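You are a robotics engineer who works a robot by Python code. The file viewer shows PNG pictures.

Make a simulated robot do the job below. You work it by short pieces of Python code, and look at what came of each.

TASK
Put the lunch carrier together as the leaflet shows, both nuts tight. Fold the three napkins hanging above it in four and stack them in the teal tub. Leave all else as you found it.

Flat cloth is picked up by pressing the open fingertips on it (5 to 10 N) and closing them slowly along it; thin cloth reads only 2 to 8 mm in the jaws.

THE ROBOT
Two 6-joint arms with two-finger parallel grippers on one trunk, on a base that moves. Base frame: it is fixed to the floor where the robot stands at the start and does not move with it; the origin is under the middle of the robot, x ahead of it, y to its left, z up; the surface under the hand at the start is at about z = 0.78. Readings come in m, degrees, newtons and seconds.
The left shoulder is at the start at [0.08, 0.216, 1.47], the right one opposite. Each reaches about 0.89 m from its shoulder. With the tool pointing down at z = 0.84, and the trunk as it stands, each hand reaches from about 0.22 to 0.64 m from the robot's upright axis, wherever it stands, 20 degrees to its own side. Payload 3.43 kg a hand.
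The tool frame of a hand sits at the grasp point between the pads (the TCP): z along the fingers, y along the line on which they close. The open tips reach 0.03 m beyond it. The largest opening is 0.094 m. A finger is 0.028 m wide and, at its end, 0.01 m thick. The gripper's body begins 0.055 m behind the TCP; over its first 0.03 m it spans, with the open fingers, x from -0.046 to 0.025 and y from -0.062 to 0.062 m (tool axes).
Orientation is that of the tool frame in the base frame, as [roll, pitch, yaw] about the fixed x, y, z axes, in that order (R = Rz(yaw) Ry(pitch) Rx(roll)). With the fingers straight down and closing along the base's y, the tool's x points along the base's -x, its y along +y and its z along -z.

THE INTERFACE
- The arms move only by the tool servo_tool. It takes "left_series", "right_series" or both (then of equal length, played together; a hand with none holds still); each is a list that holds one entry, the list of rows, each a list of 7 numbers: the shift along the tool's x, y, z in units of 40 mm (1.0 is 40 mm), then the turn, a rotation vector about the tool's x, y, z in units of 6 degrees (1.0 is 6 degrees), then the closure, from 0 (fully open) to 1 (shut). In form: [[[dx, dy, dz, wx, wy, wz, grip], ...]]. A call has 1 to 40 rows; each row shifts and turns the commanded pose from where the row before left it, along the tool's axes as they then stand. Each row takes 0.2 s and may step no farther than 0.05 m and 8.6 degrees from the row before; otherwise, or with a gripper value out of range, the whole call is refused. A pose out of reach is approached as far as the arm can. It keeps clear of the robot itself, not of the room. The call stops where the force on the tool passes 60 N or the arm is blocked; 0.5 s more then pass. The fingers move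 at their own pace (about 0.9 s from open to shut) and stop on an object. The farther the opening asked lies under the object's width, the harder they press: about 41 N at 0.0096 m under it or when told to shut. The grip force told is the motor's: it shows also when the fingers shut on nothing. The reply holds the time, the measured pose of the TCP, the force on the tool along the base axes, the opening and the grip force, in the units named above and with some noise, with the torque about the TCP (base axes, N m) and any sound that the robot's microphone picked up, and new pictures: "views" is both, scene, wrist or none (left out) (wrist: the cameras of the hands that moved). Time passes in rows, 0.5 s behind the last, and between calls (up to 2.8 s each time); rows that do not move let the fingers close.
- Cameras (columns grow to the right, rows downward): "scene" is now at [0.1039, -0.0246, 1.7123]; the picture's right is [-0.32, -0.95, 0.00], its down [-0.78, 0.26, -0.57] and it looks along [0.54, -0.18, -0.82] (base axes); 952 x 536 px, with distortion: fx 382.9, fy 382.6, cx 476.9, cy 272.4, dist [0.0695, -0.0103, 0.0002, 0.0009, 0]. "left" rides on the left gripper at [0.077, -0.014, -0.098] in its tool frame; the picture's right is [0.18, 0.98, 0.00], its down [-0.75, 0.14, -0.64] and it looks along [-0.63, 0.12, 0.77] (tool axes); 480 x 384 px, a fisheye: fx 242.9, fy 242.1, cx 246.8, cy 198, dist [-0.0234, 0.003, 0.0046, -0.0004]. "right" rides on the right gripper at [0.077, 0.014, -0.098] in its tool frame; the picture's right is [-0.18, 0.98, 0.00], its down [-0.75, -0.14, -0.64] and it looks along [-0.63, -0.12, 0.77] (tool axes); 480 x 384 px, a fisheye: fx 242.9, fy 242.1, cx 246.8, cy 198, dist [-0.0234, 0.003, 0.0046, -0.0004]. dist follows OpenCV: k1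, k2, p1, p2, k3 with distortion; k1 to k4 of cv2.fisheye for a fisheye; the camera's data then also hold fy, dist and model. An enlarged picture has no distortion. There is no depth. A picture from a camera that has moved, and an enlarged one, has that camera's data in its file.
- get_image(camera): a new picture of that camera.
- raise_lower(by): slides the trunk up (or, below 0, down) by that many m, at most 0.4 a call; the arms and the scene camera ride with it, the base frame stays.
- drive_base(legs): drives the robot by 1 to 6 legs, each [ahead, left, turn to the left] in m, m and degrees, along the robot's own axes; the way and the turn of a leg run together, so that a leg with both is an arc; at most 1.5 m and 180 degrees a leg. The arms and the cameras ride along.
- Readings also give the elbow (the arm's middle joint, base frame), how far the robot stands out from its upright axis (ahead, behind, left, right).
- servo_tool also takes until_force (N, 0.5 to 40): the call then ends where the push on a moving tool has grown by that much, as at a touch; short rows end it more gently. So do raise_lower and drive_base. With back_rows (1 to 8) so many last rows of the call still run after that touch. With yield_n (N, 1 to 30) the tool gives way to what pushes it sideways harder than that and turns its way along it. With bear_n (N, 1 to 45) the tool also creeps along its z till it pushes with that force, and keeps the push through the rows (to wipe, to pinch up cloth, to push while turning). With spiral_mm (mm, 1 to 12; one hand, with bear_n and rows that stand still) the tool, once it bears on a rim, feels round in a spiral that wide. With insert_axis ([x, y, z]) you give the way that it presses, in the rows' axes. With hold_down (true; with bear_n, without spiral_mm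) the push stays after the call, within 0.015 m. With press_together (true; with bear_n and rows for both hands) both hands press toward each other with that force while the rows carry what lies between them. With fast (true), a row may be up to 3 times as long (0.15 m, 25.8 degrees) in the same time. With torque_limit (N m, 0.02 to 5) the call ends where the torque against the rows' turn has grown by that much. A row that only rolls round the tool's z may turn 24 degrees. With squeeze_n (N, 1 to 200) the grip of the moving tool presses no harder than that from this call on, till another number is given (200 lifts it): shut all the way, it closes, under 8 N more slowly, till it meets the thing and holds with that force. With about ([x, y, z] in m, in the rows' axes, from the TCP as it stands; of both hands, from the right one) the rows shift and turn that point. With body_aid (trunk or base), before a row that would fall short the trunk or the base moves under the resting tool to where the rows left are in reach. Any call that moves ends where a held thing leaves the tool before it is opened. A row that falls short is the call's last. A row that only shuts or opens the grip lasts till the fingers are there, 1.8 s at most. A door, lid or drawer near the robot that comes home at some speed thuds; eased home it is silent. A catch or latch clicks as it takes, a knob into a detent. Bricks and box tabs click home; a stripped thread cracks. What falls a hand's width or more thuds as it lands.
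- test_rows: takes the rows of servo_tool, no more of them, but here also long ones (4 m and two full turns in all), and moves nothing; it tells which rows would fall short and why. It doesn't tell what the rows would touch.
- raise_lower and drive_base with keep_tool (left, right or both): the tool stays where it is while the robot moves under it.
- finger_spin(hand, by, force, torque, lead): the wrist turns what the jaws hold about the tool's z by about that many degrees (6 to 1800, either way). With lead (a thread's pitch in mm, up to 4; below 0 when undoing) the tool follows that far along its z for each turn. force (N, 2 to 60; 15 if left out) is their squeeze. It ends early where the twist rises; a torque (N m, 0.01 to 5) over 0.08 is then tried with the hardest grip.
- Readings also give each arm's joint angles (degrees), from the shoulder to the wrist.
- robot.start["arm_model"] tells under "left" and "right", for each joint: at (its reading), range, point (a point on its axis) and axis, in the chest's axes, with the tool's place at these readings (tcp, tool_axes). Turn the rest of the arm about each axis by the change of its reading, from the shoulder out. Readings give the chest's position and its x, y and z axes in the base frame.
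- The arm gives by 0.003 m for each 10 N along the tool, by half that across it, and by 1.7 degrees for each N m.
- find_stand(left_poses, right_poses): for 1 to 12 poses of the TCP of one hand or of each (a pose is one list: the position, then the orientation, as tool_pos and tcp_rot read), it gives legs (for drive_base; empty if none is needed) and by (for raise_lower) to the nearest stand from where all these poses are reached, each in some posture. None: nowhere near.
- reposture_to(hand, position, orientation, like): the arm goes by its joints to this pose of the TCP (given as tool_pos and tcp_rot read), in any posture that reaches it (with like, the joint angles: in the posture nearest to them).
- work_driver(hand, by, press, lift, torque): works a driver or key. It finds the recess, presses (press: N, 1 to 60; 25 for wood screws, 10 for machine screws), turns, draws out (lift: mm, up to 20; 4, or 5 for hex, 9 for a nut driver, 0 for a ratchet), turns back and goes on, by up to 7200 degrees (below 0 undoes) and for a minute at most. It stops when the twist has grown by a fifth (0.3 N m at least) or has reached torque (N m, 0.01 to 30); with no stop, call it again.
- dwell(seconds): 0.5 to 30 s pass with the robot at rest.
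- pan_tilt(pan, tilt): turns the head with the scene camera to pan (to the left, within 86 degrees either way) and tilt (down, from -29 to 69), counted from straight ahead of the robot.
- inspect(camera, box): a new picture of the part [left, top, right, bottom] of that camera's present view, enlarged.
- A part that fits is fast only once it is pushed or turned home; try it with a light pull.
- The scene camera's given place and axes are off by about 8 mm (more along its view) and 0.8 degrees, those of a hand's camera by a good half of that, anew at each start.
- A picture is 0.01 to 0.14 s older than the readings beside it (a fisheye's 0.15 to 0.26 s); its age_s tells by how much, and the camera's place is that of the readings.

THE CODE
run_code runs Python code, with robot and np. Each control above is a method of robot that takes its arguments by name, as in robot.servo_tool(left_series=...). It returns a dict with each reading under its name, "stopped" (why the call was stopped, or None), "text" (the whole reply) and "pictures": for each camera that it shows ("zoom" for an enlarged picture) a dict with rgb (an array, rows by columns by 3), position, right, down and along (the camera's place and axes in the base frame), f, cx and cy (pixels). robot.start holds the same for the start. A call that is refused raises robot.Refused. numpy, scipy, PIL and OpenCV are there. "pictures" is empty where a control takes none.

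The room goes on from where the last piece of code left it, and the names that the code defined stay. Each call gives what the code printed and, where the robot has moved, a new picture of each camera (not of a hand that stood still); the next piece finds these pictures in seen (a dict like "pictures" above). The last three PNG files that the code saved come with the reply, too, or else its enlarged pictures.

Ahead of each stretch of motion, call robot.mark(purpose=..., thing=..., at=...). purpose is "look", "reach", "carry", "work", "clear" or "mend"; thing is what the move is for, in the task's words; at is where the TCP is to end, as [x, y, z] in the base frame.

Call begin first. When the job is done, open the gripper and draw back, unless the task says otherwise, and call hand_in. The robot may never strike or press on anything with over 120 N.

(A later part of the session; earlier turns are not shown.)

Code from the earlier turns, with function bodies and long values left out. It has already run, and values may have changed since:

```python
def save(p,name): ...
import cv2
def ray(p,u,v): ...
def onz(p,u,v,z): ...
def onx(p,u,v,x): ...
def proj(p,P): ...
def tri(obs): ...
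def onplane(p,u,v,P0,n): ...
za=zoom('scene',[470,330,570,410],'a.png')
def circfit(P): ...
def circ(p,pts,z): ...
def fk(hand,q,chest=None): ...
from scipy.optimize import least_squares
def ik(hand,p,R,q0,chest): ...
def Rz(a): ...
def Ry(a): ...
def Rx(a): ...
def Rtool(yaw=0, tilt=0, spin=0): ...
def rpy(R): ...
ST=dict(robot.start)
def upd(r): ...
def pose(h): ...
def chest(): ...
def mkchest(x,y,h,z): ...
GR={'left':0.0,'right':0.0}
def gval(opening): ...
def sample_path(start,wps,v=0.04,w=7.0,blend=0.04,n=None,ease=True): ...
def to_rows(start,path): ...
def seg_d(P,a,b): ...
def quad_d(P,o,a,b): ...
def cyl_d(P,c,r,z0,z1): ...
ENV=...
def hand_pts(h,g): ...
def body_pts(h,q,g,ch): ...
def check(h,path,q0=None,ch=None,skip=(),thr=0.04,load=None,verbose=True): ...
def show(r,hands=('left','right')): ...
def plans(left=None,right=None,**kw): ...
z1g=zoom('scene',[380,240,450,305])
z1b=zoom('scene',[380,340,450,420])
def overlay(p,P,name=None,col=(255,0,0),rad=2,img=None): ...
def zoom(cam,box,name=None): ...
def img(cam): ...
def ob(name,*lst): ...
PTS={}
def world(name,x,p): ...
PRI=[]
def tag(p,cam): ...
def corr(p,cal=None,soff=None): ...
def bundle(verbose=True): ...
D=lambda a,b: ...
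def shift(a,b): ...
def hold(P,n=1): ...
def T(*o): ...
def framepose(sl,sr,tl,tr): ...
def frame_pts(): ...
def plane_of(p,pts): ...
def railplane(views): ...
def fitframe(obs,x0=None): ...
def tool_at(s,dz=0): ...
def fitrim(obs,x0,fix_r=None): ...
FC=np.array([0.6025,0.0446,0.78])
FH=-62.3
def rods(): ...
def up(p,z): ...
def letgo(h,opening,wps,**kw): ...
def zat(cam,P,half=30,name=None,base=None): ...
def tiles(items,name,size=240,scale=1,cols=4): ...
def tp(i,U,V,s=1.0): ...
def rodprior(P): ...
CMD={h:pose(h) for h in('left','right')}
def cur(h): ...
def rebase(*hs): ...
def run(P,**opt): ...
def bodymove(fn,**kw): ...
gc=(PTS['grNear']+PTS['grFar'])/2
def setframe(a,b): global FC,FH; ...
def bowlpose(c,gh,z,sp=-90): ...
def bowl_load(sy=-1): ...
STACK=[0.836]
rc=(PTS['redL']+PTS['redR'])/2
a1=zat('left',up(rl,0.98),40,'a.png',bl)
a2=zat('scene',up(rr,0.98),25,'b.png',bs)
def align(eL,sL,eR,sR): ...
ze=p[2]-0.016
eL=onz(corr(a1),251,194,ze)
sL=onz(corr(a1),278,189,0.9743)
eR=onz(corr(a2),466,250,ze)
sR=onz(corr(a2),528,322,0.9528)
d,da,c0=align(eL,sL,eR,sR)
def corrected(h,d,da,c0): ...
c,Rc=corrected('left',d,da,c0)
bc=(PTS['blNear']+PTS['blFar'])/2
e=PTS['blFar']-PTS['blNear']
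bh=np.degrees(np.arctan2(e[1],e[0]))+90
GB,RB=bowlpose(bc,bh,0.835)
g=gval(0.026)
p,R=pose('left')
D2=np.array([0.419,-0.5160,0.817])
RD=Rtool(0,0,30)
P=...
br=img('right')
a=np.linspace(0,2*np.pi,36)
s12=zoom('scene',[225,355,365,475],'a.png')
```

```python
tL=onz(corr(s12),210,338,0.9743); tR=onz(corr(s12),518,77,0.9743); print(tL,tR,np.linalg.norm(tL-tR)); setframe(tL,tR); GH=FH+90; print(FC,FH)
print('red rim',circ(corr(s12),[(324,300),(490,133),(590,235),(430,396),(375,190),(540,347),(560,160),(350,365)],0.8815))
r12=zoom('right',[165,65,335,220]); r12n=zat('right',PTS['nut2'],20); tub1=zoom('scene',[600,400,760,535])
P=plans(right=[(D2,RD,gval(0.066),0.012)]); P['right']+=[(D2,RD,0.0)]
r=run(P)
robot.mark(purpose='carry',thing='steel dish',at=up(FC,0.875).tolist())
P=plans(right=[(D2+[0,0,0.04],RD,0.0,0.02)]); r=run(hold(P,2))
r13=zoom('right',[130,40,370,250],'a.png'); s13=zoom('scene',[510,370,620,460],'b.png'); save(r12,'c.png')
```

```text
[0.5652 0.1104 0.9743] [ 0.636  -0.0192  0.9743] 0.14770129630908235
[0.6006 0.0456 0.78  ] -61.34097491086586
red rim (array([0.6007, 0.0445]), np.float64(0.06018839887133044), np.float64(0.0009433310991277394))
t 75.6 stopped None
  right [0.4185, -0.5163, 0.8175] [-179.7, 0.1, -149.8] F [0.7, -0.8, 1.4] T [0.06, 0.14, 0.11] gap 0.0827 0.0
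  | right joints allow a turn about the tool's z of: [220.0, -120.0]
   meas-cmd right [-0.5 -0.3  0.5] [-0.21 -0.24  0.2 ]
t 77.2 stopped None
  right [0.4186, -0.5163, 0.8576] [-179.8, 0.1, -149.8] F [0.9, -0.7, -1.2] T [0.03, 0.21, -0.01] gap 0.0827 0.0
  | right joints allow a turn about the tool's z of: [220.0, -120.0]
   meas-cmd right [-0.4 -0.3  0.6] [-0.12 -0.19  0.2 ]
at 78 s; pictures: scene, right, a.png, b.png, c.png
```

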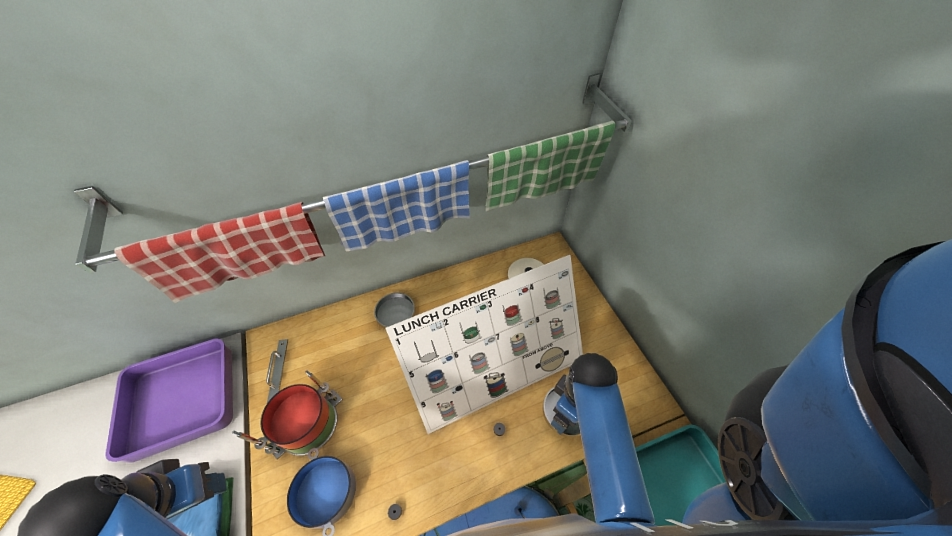

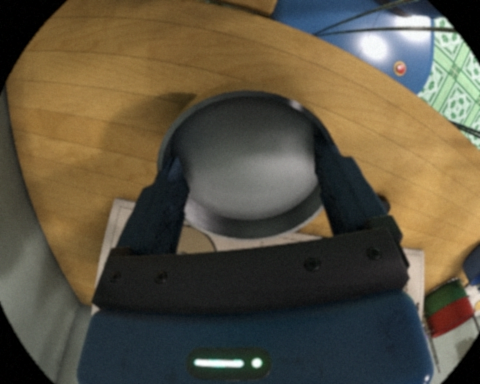

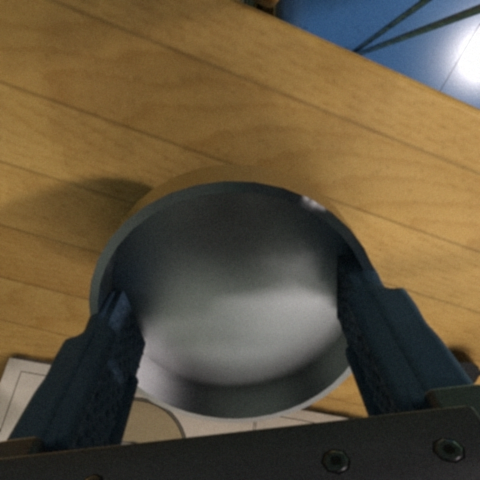

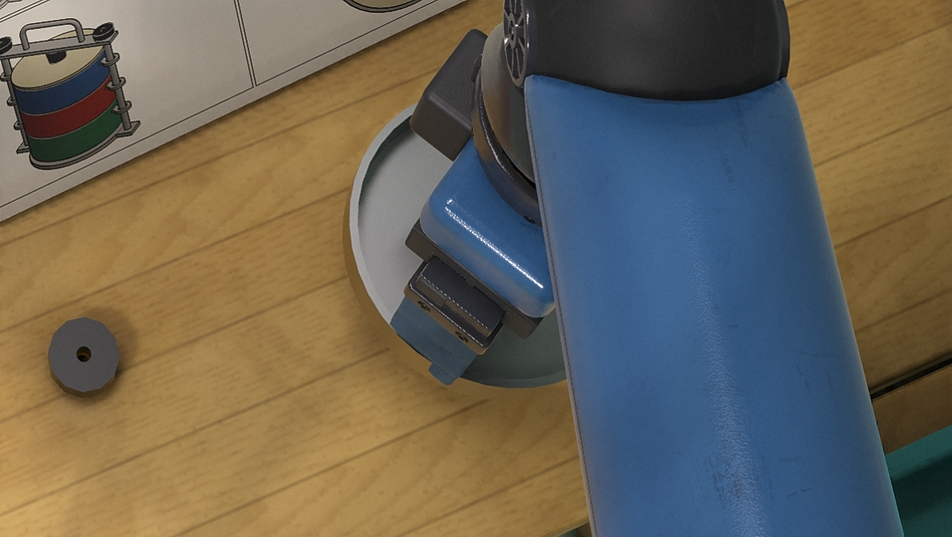

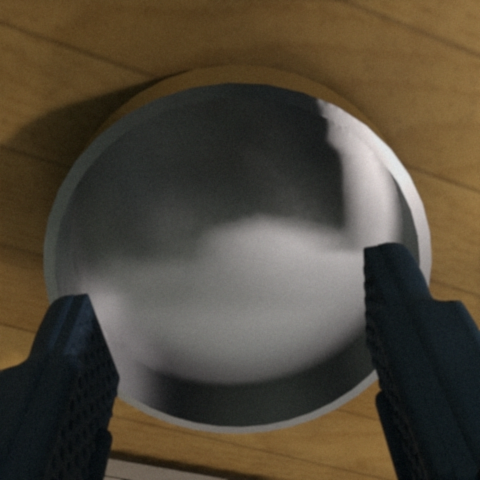

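```python
def hand_pts(h,g):
    op=0.094*(1-g)/2; pts=[]
    for s in(-1,1):
        for z,th,w in((0.03,0.01,0.011),(0.003,0.012,0.014),(-0.03,0.016,0.014),(-0.055,0.018,0.014)):
            for x in(-w,w):
                pts+= [(x,s*op,z,0),(x,s*(op+th),z,0)]
    for z in(-0.055,-0.075,-0.10):
        for x in(-0.025,0,0.025):
            for y in(-0.058,-0.03,0,0.03,0.058): pts.append((x,y,z,0))
        for y in(-0.02,0.02): pts.append((-0.046,y,z,0))
    cy=-0.014 if h=='left' else 0.014
    pts+=[(0.084,cy,-0.107,0.02),(0.06,cy,-0.125,0.008),(0.062,cy,-0.14,0.006),(0,0,-0.115,0.036),(0,0,-0.14,0.038),(0,0,-0.17,0.036)]
    return np.array(pts)
del ENV['dish2']
a=np.linspace(0,2*np.pi,20,endpoint=False); dish_load=np.array([(0.0543*np.cos(t),0.0543*np.sin(t),z,0.0005) for t in a for z in(0.014,0.038)])
ch=chest(); ch2=(ch[0]+[0,0,-0.14],ch[1]); RDF=Rtool(0,0,83); u=Rz(GH)[:,0]
wp=[((0.425,-0.40,0.868),Rtool(0,0,45),0.0),((0.46,-0.16,0.895),Rtool(0,0,70),0.0),(up(FC-u*0.09,0.932),RDF,0.0),(up(FC,0.934),RDF,0.0,0.02)]
path=sample_path(cur('right'),wp,blend=0.03)
qs=check('right',path+[(up(FC,0.872),RDF,0)],ch=ch2,load=dish_load,thr=0.04); print(np.round(qs[::3]))
pl,Rl=pose('left'); check('left',[(pl-[0,0,0.14],Rl,GR['left'])],ch=ch2,thr=0.06)
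def armgap(qL,qR,ch):
    A,_=body_pts('left',qL,GR['left'],ch); B,_=body_pts('right',qR,GR['right'],ch)
    return (np.linalg.norm(A[:,None,:3]-B[None,:,:3],axis=2)-A[:,None,3]-B[None,:,3]).min()
print(min(armgap(ST['left_joint angles'],q,ch2) for q in qs))
```

```text
right n 20 ikerr 2.7mm 1.0deg @9 jump 26 qend [-53, 51, 0, 32, 0, -83, -30] {'leaflet': (0.015, 'load', 8), 'blue': (0.034, 'hand', 19), 'rods': (0.015, 'load', 19), 'stack': (-0.012, 'hand', 19)}
[[  14.  -25.    0.  132.    0. -107.  -47.]
 [ -19.  -22.    0.  132.    0. -110.  -28.]
 [ -41.   -9.    0.  124.    0. -115.  -19.]
 [ -52.    7.    0.  109.    0. -115.  -19.]
 [ -56.   26.    0.   87.    0. -113.  -24.]
 [ -55.   39.    0.   66.    0. -105.  -28.]
 [ -53.   49.    0.   48.    0.  -97.  -30.]]
left n 1 ikerr 0.0mm 0.0deg @0 jump 0 qend [36, -15, 0, 130, 7, -105, -27] {'blue': (0.037, 'hand', 0), 'rods': (0.055, 'hand', 0)}
0.031615530316590465
at 78 s; pictures: none, as the robot has not moved
```

```python
ch2=(ch[0]+[0,0,-0.125],ch[1])
wp=[((0.415,-0.40,0.866),Rtool(20,2,25),0.0),((0.435,-0.17,0.885),Rtool(50,6,20),0.0),(up(FC-u*0.09,0.928),Rtool(55,3,28),0.0),(up(FC,0.932),RDF,0.0,0.02)]
path=sample_path(cur('right'),wp,blend=0.03)
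qs=check('right',path+[(up(FC,0.872),RDF,0)],ch=ch2,load=dish_load,thr=0.04); print(np.round(qs[::3])[:,5],min(armgap(ST['left_joint angles'],q,ch2) for q in qs))
r=bodymove(robot.raise_lower,by=-0.125,keep_tool='right')
P=plans(right=wp,blend=0.03); t=robot.test_rows(right_series=[to_rows(cur('right'),P['right'])])['text']; print(t)
if t.startswith('every row'):
    r=run(hold(P,2))
    r14=zoom('right',[140,40,360,250],'a.png'); bl=img('left'); l14=zat('left',up(FC,0.88),70,'b.png',bl)
```

```text
right n 21 ikerr 0.0mm 0.0deg @20 jump 24 qend [-53, 54, 0, 24, 0, -78, -30] {'leaflet': (0.029, 'load', 8), 'blue': (0.034, 'hand', 20), 'rods': (0.015, 'load', 20), 'stack': (-0.012, 'hand', 20)}
[-104. -103. -106. -107. -108. -103.  -95.] 0.027952349159509848
t 81.9 stopped None
  left [0.4699, 0.1294, 0.9061] [-178.7, 11.9, -173.7] F [0.6, 0.4, 0.6] T [-0.14, 0.05, 0.25] gap 0.0265 0.1
  right [0.4184, -0.5162, 0.8577] [-179.8, 0.1, -149.8] F [-0.2, -0.6, -0.5] T [-0.01, -0.02, -0.07] gap 0.0829 0.0
  chest [0.1492, -0.2312, 1.3646] [0.1485, -0.2282, -0.2] [array([-0.1, -0.6,  1.6]), array([0., 0., 0.])]
every row is in reach
t 86.5 stopped None
  right [0.6034, 0.0451, 0.9321] [179.7, -0.1, -97.1] F [0.3, -1.6, 0.3] T [0.18, 0.12, 0.0] gap 0.0829 0.1
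  | right joints allow a turn about the tool's z of: [200.0, -140.0]
   meas-cmd right [ 2.8 -0.5  0.1] [-0.06  0.31 -0.1 ]
at 87 s; pictures: scene, right, left, a.png, b.png
```

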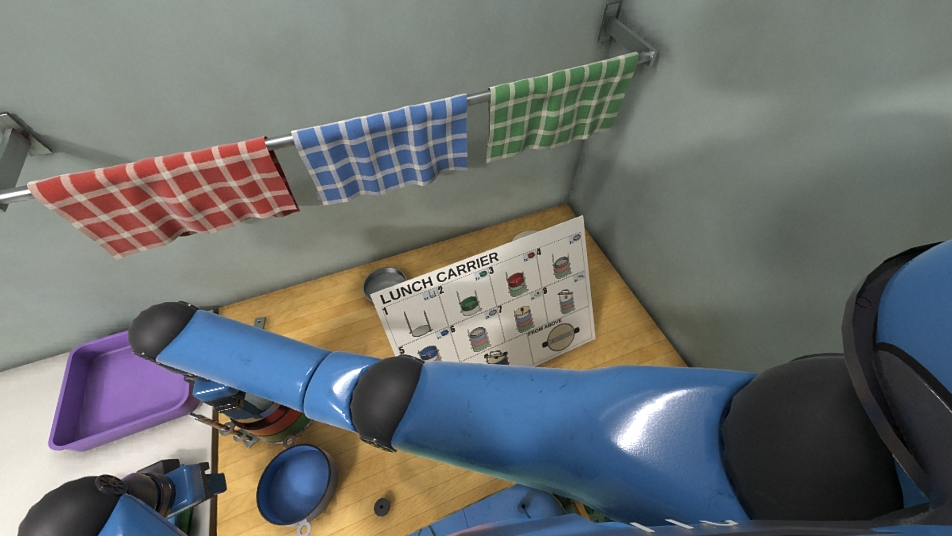

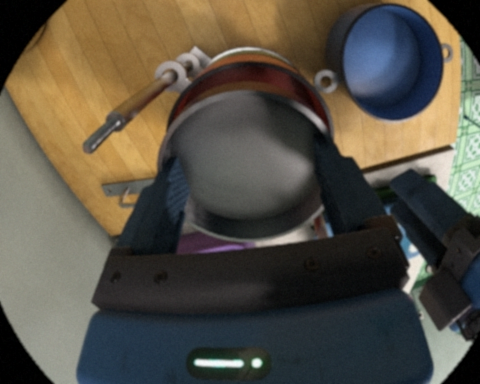

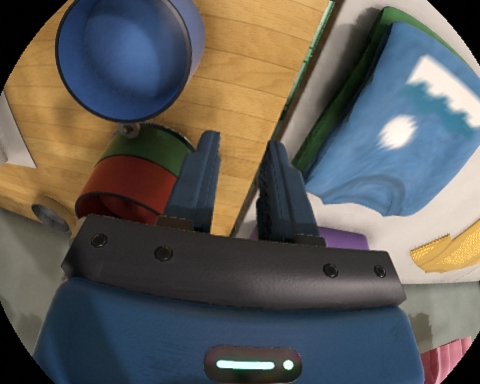

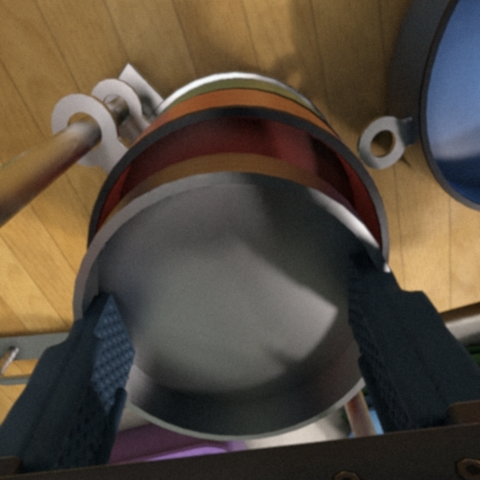

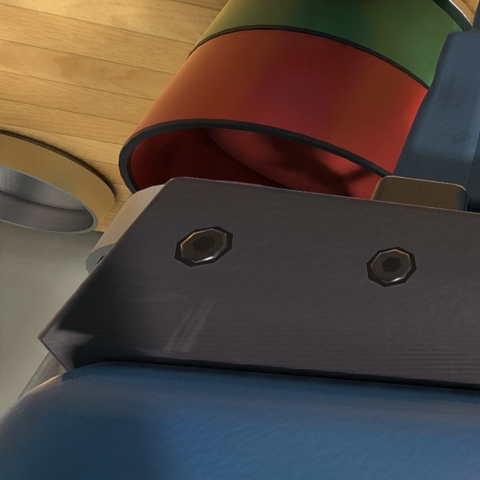

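```python
br=img('right'); rl,rr=rods()
it=[(zat('right',P,22,base=br),P) for P in (up(rr,0.9743),PTS['blFar'],PTS['blNear'],up(rr,0.9528))]+[(r12n,PTS['nut2'])]
tiles(it,'a.png')
s14=zoom('scene',[180,375,340,465],'b.png')
print('dish',circ(corr(r14),[(73,305),(230,172),(140,200),(330,197),(240,441),(150,413),(330,412)],0.9186))
print('red',circ(corr(r14),[(88,235),(240,106),(150,135),(330,133),(385,215),(110,177)],0.8815),FC,pose('right')[0])
```

```text
dish (array([0.6038, 0.048 ]), np.float64(0.054024719998188336), np.float64(0.002302488691226859))
red (array([0.6018, 0.0453]), np.float64(0.060769718502675554), np.float64(0.0003225670101763556)) [0.6006 0.0456 0.78  ] [0.6034 0.0451 0.9321]
at 89 s; pictures: a.png, b.png
```

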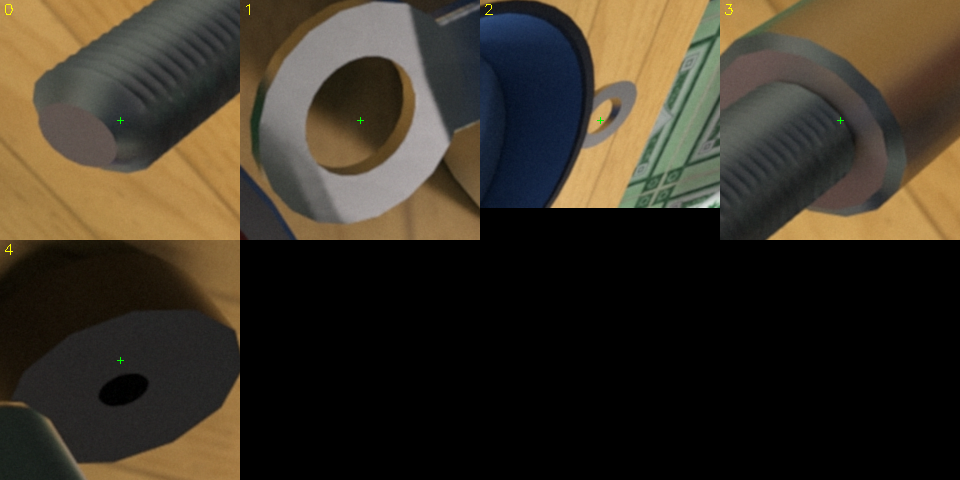

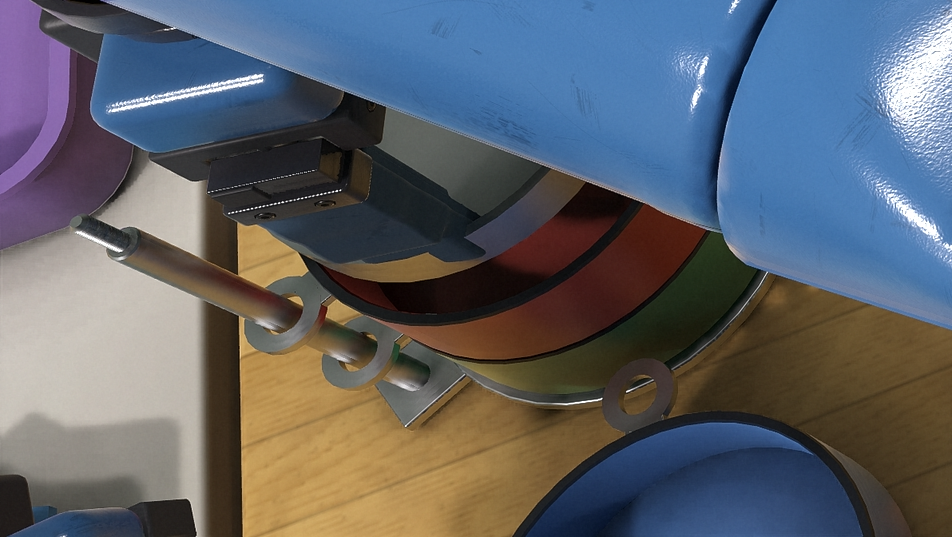

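```python
ob('blFar',tp(1,361,115,2)); ob('blNear',tp(2,606,116,2)); ob('nut2',tp(4,123,389,3)); ob('tipR3',tp(0,78,134,3),(s12,518,77,1.5)); ob('shR3',tp(3,812,124,5),(s12,537,94,2))
PTS['tipR3']=up(rr,.974);PTS['shR3']=up(rr,.953)
PRI.append(lambda P:[(P['tipR3'][2]-P['tipR'][2])/0.0004,(P['shR3'][2]-P['shR'][2])/0.0004,*((P['tipR3']-P['shR3'])[:2]/0.0002)])
sd=bundle(); print(PTS['tipR3'],rr)
def fitring(obs,r,x0,zprior=None):
    """tilted circle of known radius: centre and two tilt angles"""
    def f(x):
        n=np.array([x[3],x[4],1.]); n/=np.linalg.norm(n); res=[]
        for p,pts in obs:
            q=corr(p)
            for u,v in pts: res.append((np.linalg.norm(onplane(q,u,v,x[:3],n)-x[:3])-r)*1000)
        if zprior: res.append((x[2]-zprior[0])/zprior[1]*0.3)
        return res
    s=least_squares(f,np.r_[x0,0,0],x_scale=0.001); print('ring',s.x[:3],'tilt',np.degrees(s.x[3:]),'res',np.round(s.fun,1)); return s.x
def edges(p,c,r,z,n=36,w=0.003,sign=0):
    q=corr(p); G=cv2.GaussianBlur(p['rgb'].astype(np.float32),(0,0),1.0); out=[]
    for t in np.linspace(0,2*np.pi,n,endpoint=False):
        rs=np.linspace(r-w,r+w,41); uv=proj(q,np.c_[c[0]+rs*np.cos(t),c[1]+rs*np.sin(t),z+0*rs]).astype(np.float32)
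        if uv.min()<2 or (uv[:,0]>G.shape[1]-3).any() or (uv[:,1]>G.shape[0]-3).any(): continue
        v=cv2.remap(G,uv[None,:,0],uv[None,:,1],cv2.INTER_LINEAR)[0]; g=np.linalg.norm(np.gradient(v,axis=0),axis=1); out.append(tuple(uv[g.argmax()]))
    return out
x=fitring([(r14,[(73,305),(230,172),(140,200),(330,197),(240,441),(150,413),(330,412),(90,252)])],0.0543,[0.603,0.046,0.918])
print('red',circ(corr(r14),[(88,235),(240,106),(150,135),(330,133),(385,215),(110,177)],0.8815))
im=overlay(corr(r14),np.c_[0.6034+0.0543*np.cos(a),0.0451+0.0543*np.sin(a),0.9186+0*a],col=(0,255,0),rad=1.5); overlay(corr(r14),np.c_[FC[0]+0.06*np.cos(a),FC[1]+0.06*np.sin(a),0.8815+0*a],img=im,col=(0,255,255),rad=1.5); save(cv2.resize(im,None,fx=1.8,fy=1.8),'a.png')
```

```text
scene [-3.3  2.5 14.6] [0.08 0.08 1.07] sd [1.7 1.4 1.2] [0.08 0.1  0.08]
left [3.  3.1 1.7] [-0.07  0.32 -0.01] sd [0.4 0.4 0.9] [0.06 0.09 0.09]
right [ 0.2 -0.2 -3.1] [-0.01 -0.05 -0.32] sd [1.2 1.  1.2] [0.17 0.24 0.14]
stands {0: (array([0.4, 0.5]), np.float64(-0.01))}
rms 0.5539689260964723 [('footR2', 'left', 182, [0.0, -2.0]), ('nut2', 'right', 1791, [-0.1, -2.2])]
[ 0.6355 -0.0196  0.9747] [ 0.6361 -0.0194  0.78  ]
ring [0.604  0.0488 0.9157] tilt [ 1.8991 -1.2805] res [ 1.4 -0.2 -0.7  0.5  1.5 -1.6 -0.8 -0.3]
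red (array([0.6005, 0.0449]), np.float64(0.06018070748815114), np.float64(0.000311895029722932))
at 89 s; pictures: a.png
```

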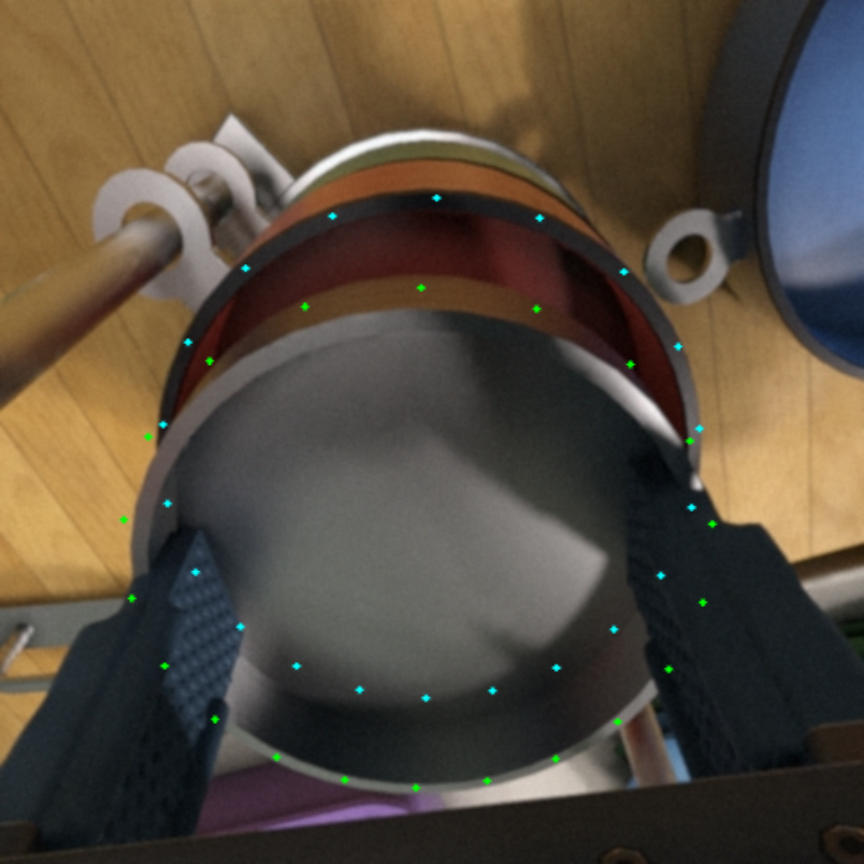

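```python
s15=zoom('scene',[220,385,295,440],'a.png'); r15=zoom('right',[160,55,335,150],'b.png')
def fitcyl(top,bot,r,h,x0):
    def f(x):
        n=np.array([x[3],x[4],1.]); n/=np.linalg.norm(n); res=[]
        for obs,c in((top,x[:3]),(bot,x[:3]-n*h)):
            for p,pts in obs:
                q=corr(p)
                for u,v in pts: res.append((np.linalg.norm(onplane(q,u,v,c,n)-c)-r)*1000)
        return res+[x[3]/0.05,x[4]/0.05]
    s=least_squares(f,np.r_[x0,0,0],x_scale=0.001); print('cyl top',s.x[:3],'tilt',np.degrees(s.x[3:]),'res',np.round(s.fun,1)); return s.x
for h in(0.021,0.024):
    x=fitcyl([(r14,[(73,305),(230,172),(140,200),(330,197),(240,441),(150,413),(330,412),(90,252)])],[(r14,[(232,153),(180,162),(290,163)]),(s14,[(340,275),(400,282),(470,268),(540,225),(585,185)])],0.0543,h,[0.603,0.046,0.918])
```

```text
cyl top [0.6048 0.0483 0.9171] tilt [ 3.2853 -0.2336] res [ 0.3  0.3 -1.   1.3  1.6 -1.8 -1.1 -1.2  0.1  0.   0.2 -0.4 -0.8 -0.3
 -1.  -0.   1.1 -0.1]
cyl top [0.6058 0.0486 0.9172] tilt [ 4.4675 -0.0832] res [-0.2  1.  -0.9  2.4  1.4 -1.9 -1.4 -1.6 -0.2 -0.3  0.2 -0.3 -1.  -0.7
 -1.6 -0.8  1.6 -0. ]
at 92 s; pictures: a.png, b.png
```

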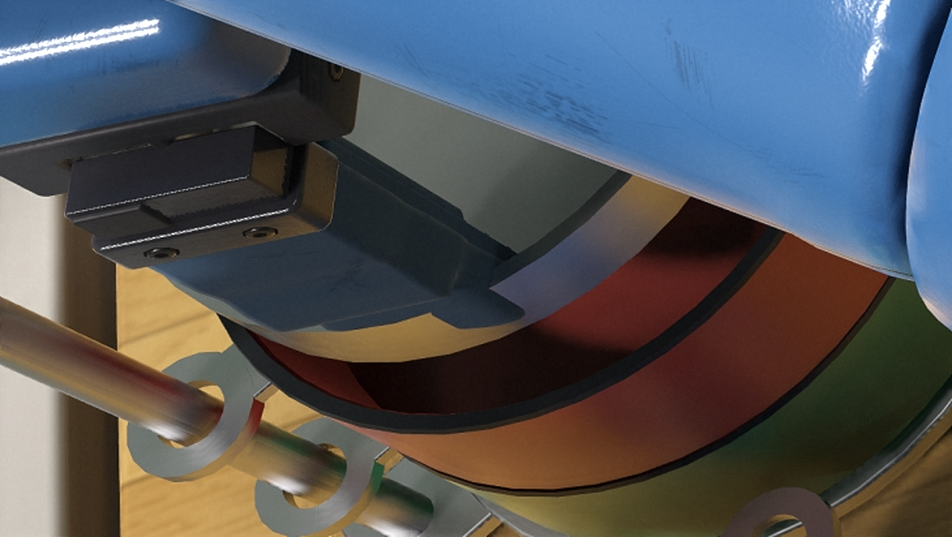

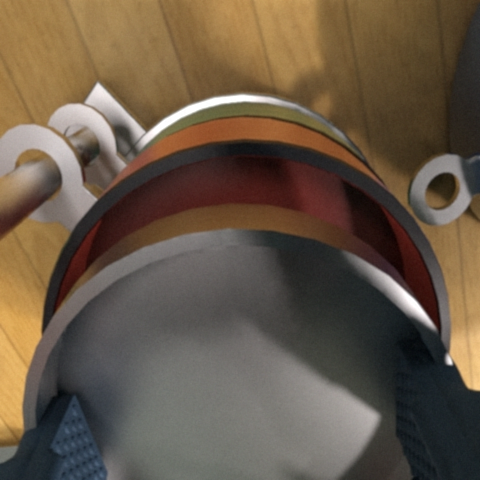

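```python
c=CMD['right'][0]+[-0.0033,-0.0031,0]
P=plans(right=[(up(c,0.926),None,0.0,0.004),(up(c,0.91),None,0.0,0.005),(up(c,0.885),None,0.0,0.008),(up(c,0.868),None,0.0,0.004)],blend=0)
r=run(P,until_force=6)
r16=zoom('right',[140,40,360,250],'a.png')
```

```text
t 97.0 stopped stopped in row 12 (right hand): the force on the tool changed by as much as was asked; the commanded pose now lies on the row's line, as far along as the tool got
  right [0.6007, 0.0425, 0.8838] [179.9, -0.1, -97.1] F [1.7, -0.2, 1.7] T [0.1, 0.12, 0.11] gap 0.0829 0.0
  | right joints allow a turn about the tool's z of: [200.0, -140.0]
  | stopped in row 12 (right hand): the force on the tool changed by as much as was asked; the commanded pose now lies on the row's line, as far along as the tool got
   meas-cmd right [ 3.4  0.  15.8] [-0.09  0.11 -0.1 ]
at 97 s; pictures: scene, right, a.png
```

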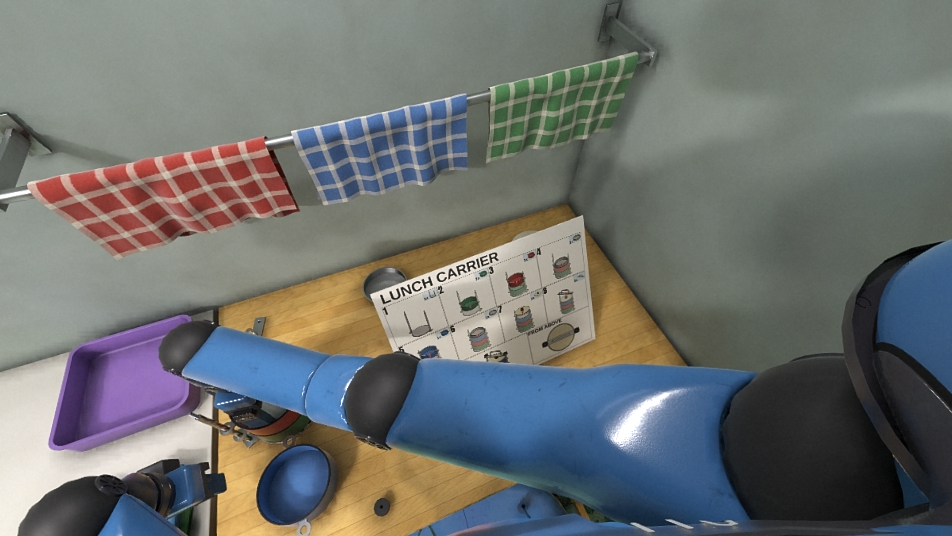

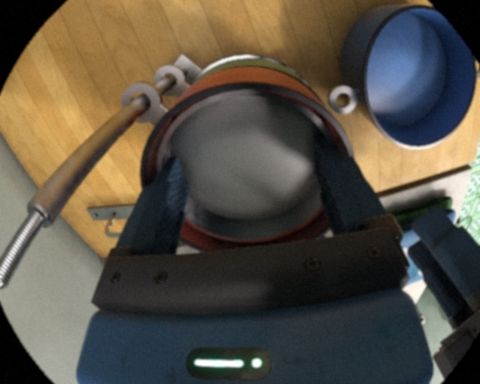

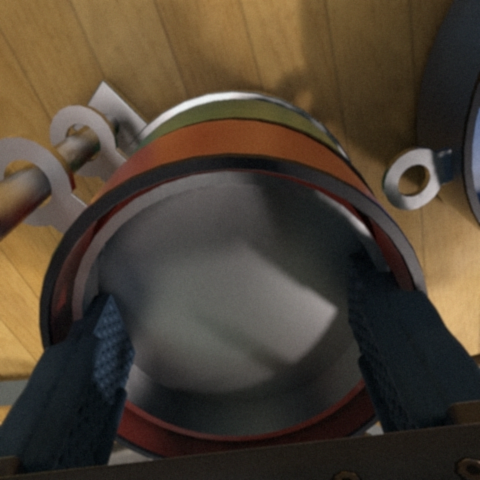

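```python
for z in(0.782,0.786,0.79,0.794):
    print(z,[round(np.hypot(*(onz(corr(p),u,v,z)[:2]-c))*1000,1) for p,u,v,c in[(za,510,119,rc[:2]),(z1g,480,167,gc[:2]),(z1b,495,138,bc[:2])]])
print('ring',circ(corr(r16),[(73,310),(230,171),(140,198),(240,441),(150,413),(330,412)],0.8838-0.015))
```

```text
0.782 [np.float64(60.2), np.float64(62.3), np.float64(59.9)]
0.786 [np.float64(58.4), np.float64(59.4), np.float64(58.3)]
0.79 [np.float64(56.6), np.float64(56.4), np.float64(56.7)]
0.794 [np.float64(54.8), np.float64(53.5), np.float64(55.1)]
ring (array([0.6   , 0.0456]), np.float64(0.05424133831743945), np.float64(0.002241812071300857))
at 97 s; pictures: none, as the robot has not moved
```

```python
robot.mark(purpose='clear',thing='steel dish',at=[0.45,-0.48,1.05])
r=run({'right':[(*CMD['right'],gval(0.05))]}); rebase()
p,R=pose('right'); g=gval(0.05)
RP=Rtool(10,45,75)
wpR=[(up(p,0.935),R,g,0.025),(up(p-u*0.09,0.96),Rtool(55,10,28),g),((0.47,-0.2,1.02),Rtool(40,35,45),g),((0.46,-0.46,1.06),RP,g,0.045)]
P=plans(right=wpR,blend=0.03); qs=check('right',P['right'],thr=0.04)
for dz in(-0.11,0.125):
    ch=chest(); check('right',[(P['right'][-1][0]+[0,0,dz],RP,g)],q0=qs[-1],ch=(ch[0]+[0,0,dz],ch[1]),thr=0.08)
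gl=GR['left']; PL=sample_path(cur('left'),[(GB+[0,0,0.04],RB,gl,0.02)]); check('left',PL,thr=0.04)
N=len(P['right']); P['left']=[cur('left')]*(N-len(PL))+PL
t=robot.test_rows(**{h+'_series':[to_rows(cur(h),P[h])] for h in P})['text']; print(t)
```

```text
t 98.3 stopped None
  right [0.5994, 0.0423, 0.8833] [179.9, -0.1, -97.0] F [0.6, -0.4, 0.6] T [0.04, 0.21, -0.04] gap 0.0497 0.1
  | right joints allow a turn about the tool's z of: [200.0, -140.0]
   meas-cmd right [-1.3 -0.2 -0.5] [0.  0.  0.1]
right n 17 ikerr 64.8mm 8.9deg @14 jump 32 qend [43, -35, 0, 147, 47, -83, -125] {'rods': (0.024, 'hand', 2), 'stack': (-0.017, 'hand', 0)}
right n 1 ikerr 55.9mm 11.9deg @0 jump 0 qend [43, -35, 0, 147, 47, -83, -125] {'table': (0.074, 'hand', 0), 'leaflet': (0.049, 'hand', 0)}
right n 1 ikerr 55.9mm 11.9deg @0 jump 0 qend [43, -35, 0, 147, 47, -83, -125] {}
left n 5 ikerr 0.0mm 0.0deg @3 jump 3 qend [24, -18, 0, 127, 0, -110, -18] {'blue': (0.013, 'hand', 4)}
right hand would fall short: row 12, 13, 14, 15, 16, 17 (row 12: joint 3 at its end (1 is at the shoulder); short by 0.034 m and 3.0 degrees; no clear posture reaches the last pose from here; it does with the base 0.0 m ahead and 0.2 to the left; with body_aid the robot looks for a place from which the rows are in reach)
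at 98 s; pictures: scene, right
```

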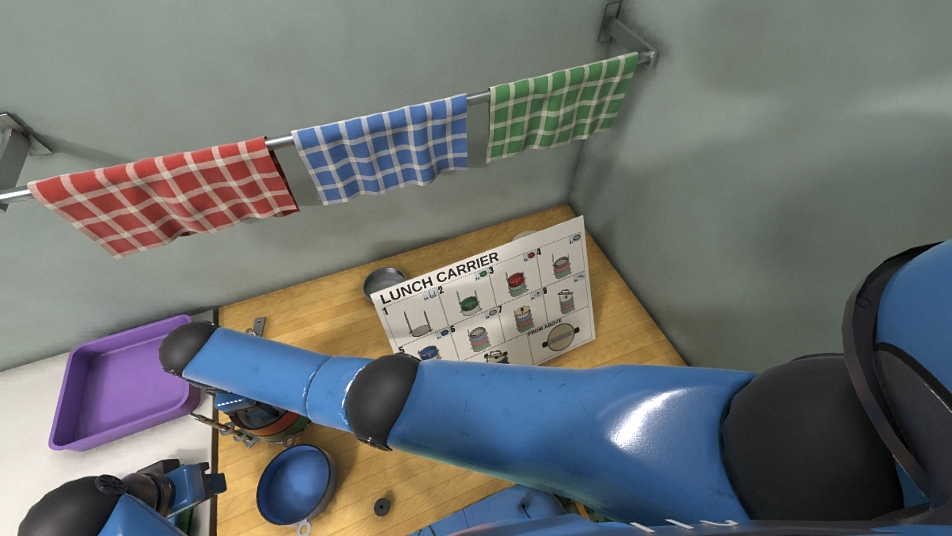

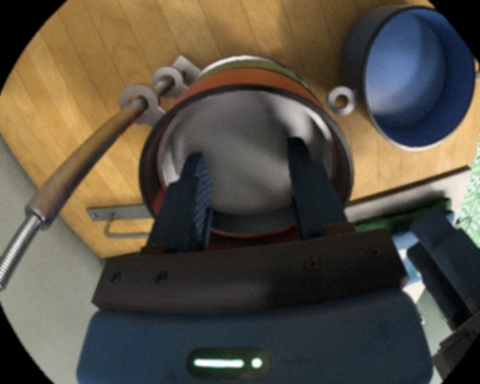

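```python
RP=Rtool(0,8,75)
wpR=[(up(p,0.932),R,g,0.025),(up(p-u*0.09,0.94),Rtool(55,5,28),g),((0.45,-0.2,0.915),Rtool(45,8,35),g,0.045),((0.445,-0.45,0.905),RP,g,0.045)]
P=plans(right=wpR,blend=0.03); qs=check('right',P['right'],thr=0.04)
N=len(P['right']); P['left']=[cur('left')]*(N-len(PL))+PL
t=robot.test_rows(**{h+'_series':[to_rows(cur(h),P[h])] for h in P})['text']; print(t)
if t.startswith('every row'):
    robot.mark(purpose='reach',thing='blue bowl',at=GB.tolist())
    r=run(hold(P))
    bl=img('left'); overlay(corr(bl),np.vstack([np.c_[bc[0]+0.06*np.cos(a),bc[1]+0.06*np.sin(a),0.828+0*a],PTS['blNear']]),'b.png',col=(0,255,0),rad=1)
    s17=zoom('scene',[180,325,340,455],'a.png')
```

```text
right n 16 ikerr 0.0mm 0.0deg @2 jump 15 qend [1, -25, 0, 137, 0, -104, -76] {'rods': (0.02, 'hand', 2), 'stack': (-0.017, 'hand', 0)}
every row is in reach
t 102.1 stopped None
  right [0.443, -0.4504, 0.9034] [-172.5, 2.4, -104.9] F [0.1, -0.9, -0.2] T [0.07, 0.24, -0.02] gap 0.0497 0.0
  left [0.4444, 0.0798, 0.8752] [179.8, -0.2, -173.9] F [-0.1, -0.2, 0.4] T [0.02, 0.17, -0.04] gap 0.0265 0.0
  | left joints allow a turn about the tool's z of: [150.0, -190.0]
  | right joints allow a turn about the tool's z of: [240.0, -90.0]
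   meas-cmd right [-2.  -0.4 -1.6] [ 0.38  0.14 -0.03]
   meas-cmd left [-0.3  0.1  0.2] [ 0.18  0.22 -0.07]
at 102 s; pictures: scene, right, left, b.png, a.png
```

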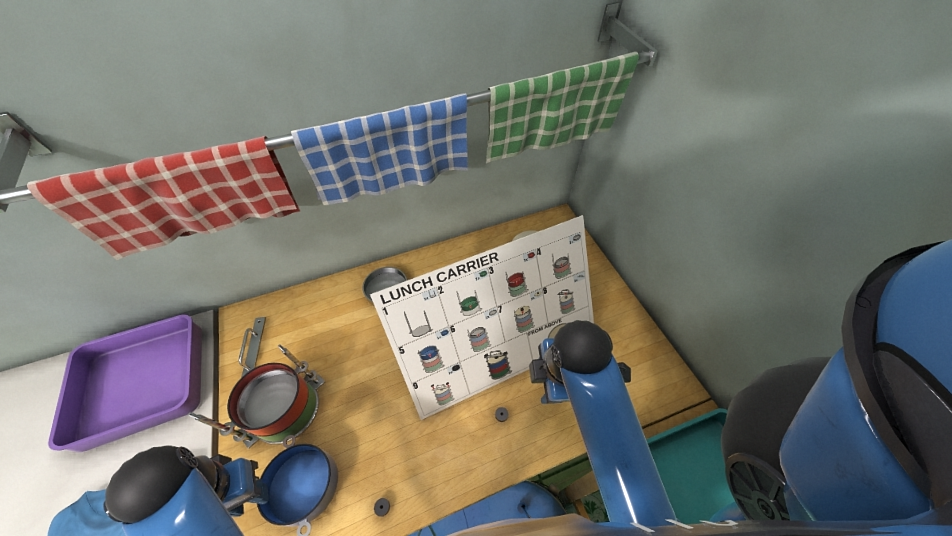

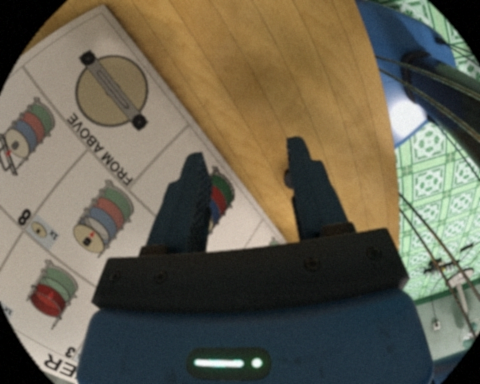

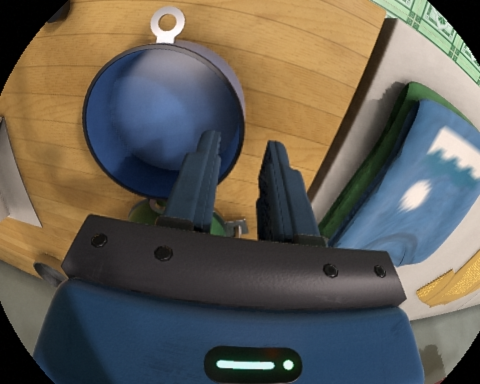

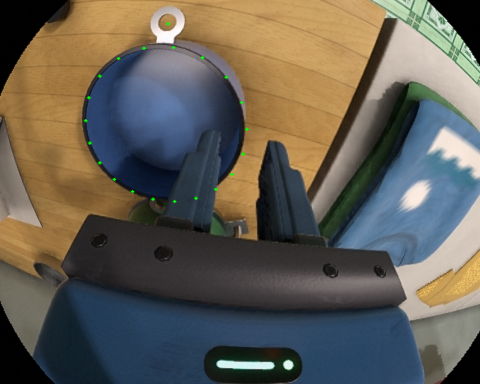

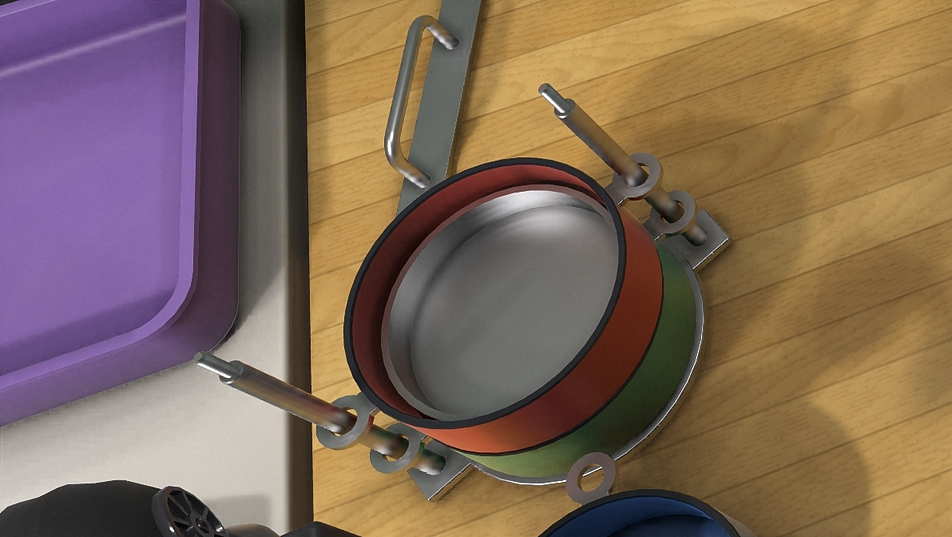

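```python
tL=onz(corr(s17),200,357,0.9743); tR=onz(corr(s17),543,88,0.9743); print(tL,tR,np.linalg.norm(tL-tR)); setframe(tL,tR); GH=FH+90; u=Rz(GH)[:,0]; print(FC,FH)
GB=GB+[-0.001,-0.0005,0]
P=plans(left=[(GB+[0,0,0.02],RB,None,0.015),(GB,RB,None,0.015)],blend=0.005); P['left']+=[(GB,RB,1.0)]
r=run(P); del ENV['blue']
robot.mark(purpose='carry',thing='blue bowl',at=bowlpose(FC,GH,0.934)[0].tolist())
r=bodymove(robot.raise_lower,by=0.125)
wp=[(*bowlpose((0.475,-0.005),55,1.0),1.0,0.035),(*bowlpose(FC-u*0.085,GH,1.012),1.0,0.035),(*bowlpose(FC-u*0.03,GH,1.01),1.0,0.025),(*bowlpose(FC,GH,1.003),1.0,0.015)]
P=plans(left=wp,blend=0.025); check('left',P['left'],load=bowl_load(),thr=0.04)
t=robot.test_rows(left_series=[to_rows(cur('left'),P['left'])])['text']; print(t)
if t.startswith('every row') and ST['left_finger_gap']>0.003:
    r=run(hold(P,2))
    bl=img('left'); bs=img('scene'); rl,rr=rods()
    a1=zat('left',up(rl,0.98),40,'a.png',bl); a2=zat('scene',up(rr,0.98),25,'b.png',bs)
```

```text
[0.5654 0.1101 0.9743] [ 0.6358 -0.0194  0.9743] 0.14742142664439
[0.6006 0.0454 0.78  ] -61.46981254903312
t 104.2 stopped None
  left [0.4444, 0.0791, 0.8352] [179.9, -0.2, -173.8] F [0.3, -1.7, 0.7] T [0.41, 0.04, 0.14] gap 0.0045 40.7
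  | left joints allow a turn about the tool's z of: [150.0, -190.0]
   meas-cmd left [ 0.7 -0.1  0.2] [0.08 0.21 0.03]
t 106.3 stopped None
  left [0.4437, 0.0799, 0.9597] [-180.0, 0.0, -173.9] F [0.1, -2.1, -1.6] T [0.53, 0.06, 0.0] gap 0.0045 41.0
  right [0.4431, -0.4506, 1.0278] [-172.6, 2.3, -104.9] F [1.1, -1.1, -0.1] T [0.15, 0.37, 0.05] gap 0.0497 0.0
  chest [0.1493, -0.231, 1.4899] [0.1485, -0.2282, -0.2] [array([-0. ,  0.6, -0.2]), array([-2. , -0.7, -2.2])]
left n 15 ikerr 0.0mm 0.0deg @9 jump 7 qend [12, 13, 0, 95, 0, -108, -73] {'rods': (-0.003, 'load', 14)}
every row is in reach
t 110.0 stopped None
  left [0.6518, 0.073, 1.0035] [179.9, 0.1, 118.7] F [0.4, -1.0, -0.4] T [0.25, -0.02, 0.05] gap 0.0045 41.1
  | left joints allow a turn about the tool's z of: [90.0, -240.0]
   meas-cmd left [0.4 0.  0.5] [-0.04 -0.14  0.17]
at 110 s; pictures: scene, right, left, a.png, b.png
```

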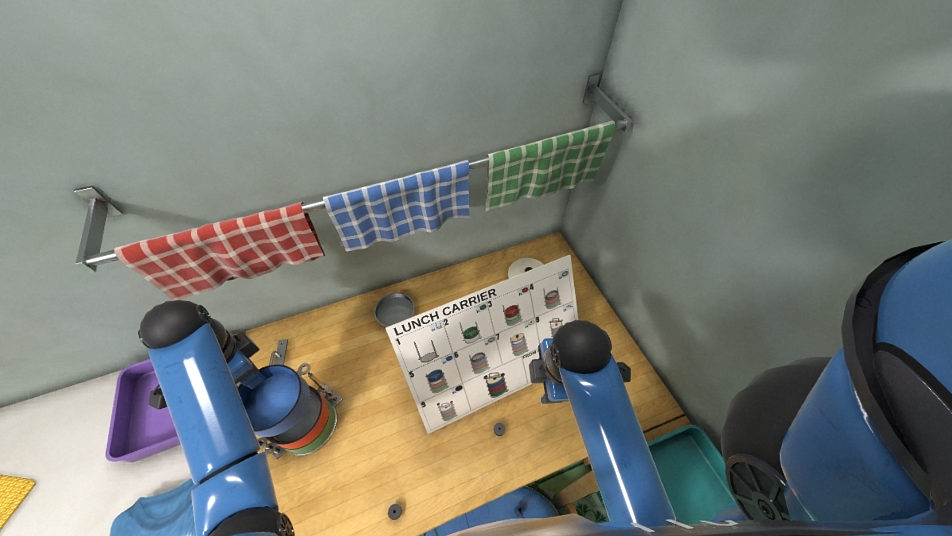

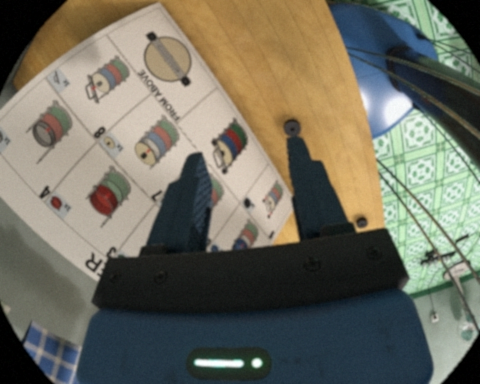

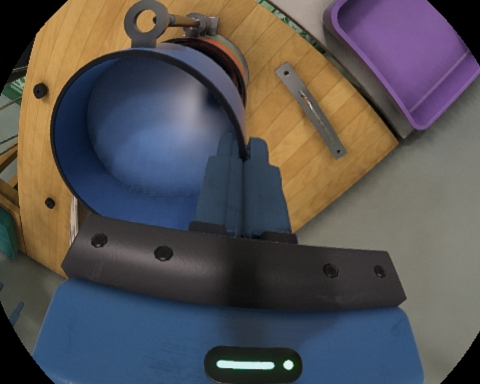

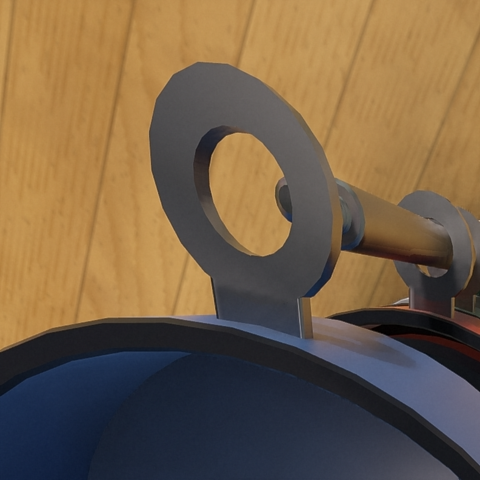

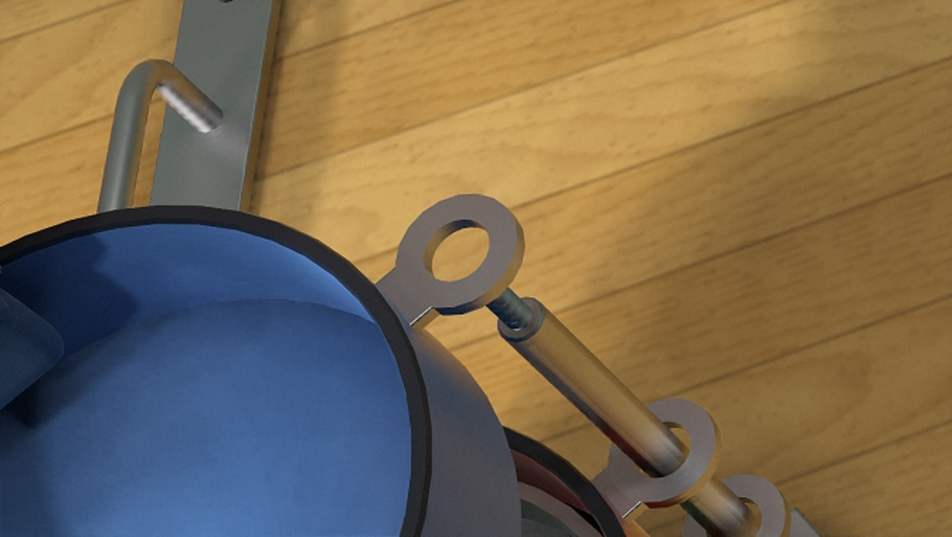

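```python
p,R=pose('left'); ze=p[2]-0.016
eL=onz(corr(a1),243,191,ze); sL=onz(corr(a1),286,197,0.9743); eR=onz(corr(a2),457,251,ze); sR=onz(corr(a2),521,319,0.9528)
d,da,c0=align(eL,sL,eR,sR)
c,Rc=corrected('left',d,da,c0)
if np.linalg.norm(d)<0.003 and abs(da)<2:
    P=plans(left=[(up(c,0.995),Rc,1.0,0.008),(up(c,0.955),None,1.0,0.008),(up(c,0.94),None,1.0,0.008),(up(c,0.927),None,1.0,0.003)],blend=0)
    r=run(P,until_force=7)
    s18=zoom('scene',[255,355,355,465],'a.png')
```

```text
L d [-0.1 -0.8] R d [ 0.2 -0.7] ear span 0.1493898884220057
shift [-0.0398  0.7624  0.    ] turn -0.14150822084743747
t 114.1 stopped stopped in row 14 (left hand): the force on the tool changed by as much as was asked; the commanded pose now lies on the row's line, as far along as the tool got
  left [0.6523, 0.0739, 0.9333] [180.0, -0.2, 118.5] F [1.4, -0.5, 1.8] T [0.04, 0.17, 0.01] gap 0.0045 40.9
  | left joints allow a turn about the tool's z of: [90.0, -240.0]
  | stopped in row 14 (left hand): the force on the tool changed by as much as was asked; the commanded pose now lies on the row's line, as far along as the tool got
   meas-cmd left [0.9 0.3 6.3] [0.18 0.1  0.11]
at 114 s; pictures: scene, left, a.png
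```

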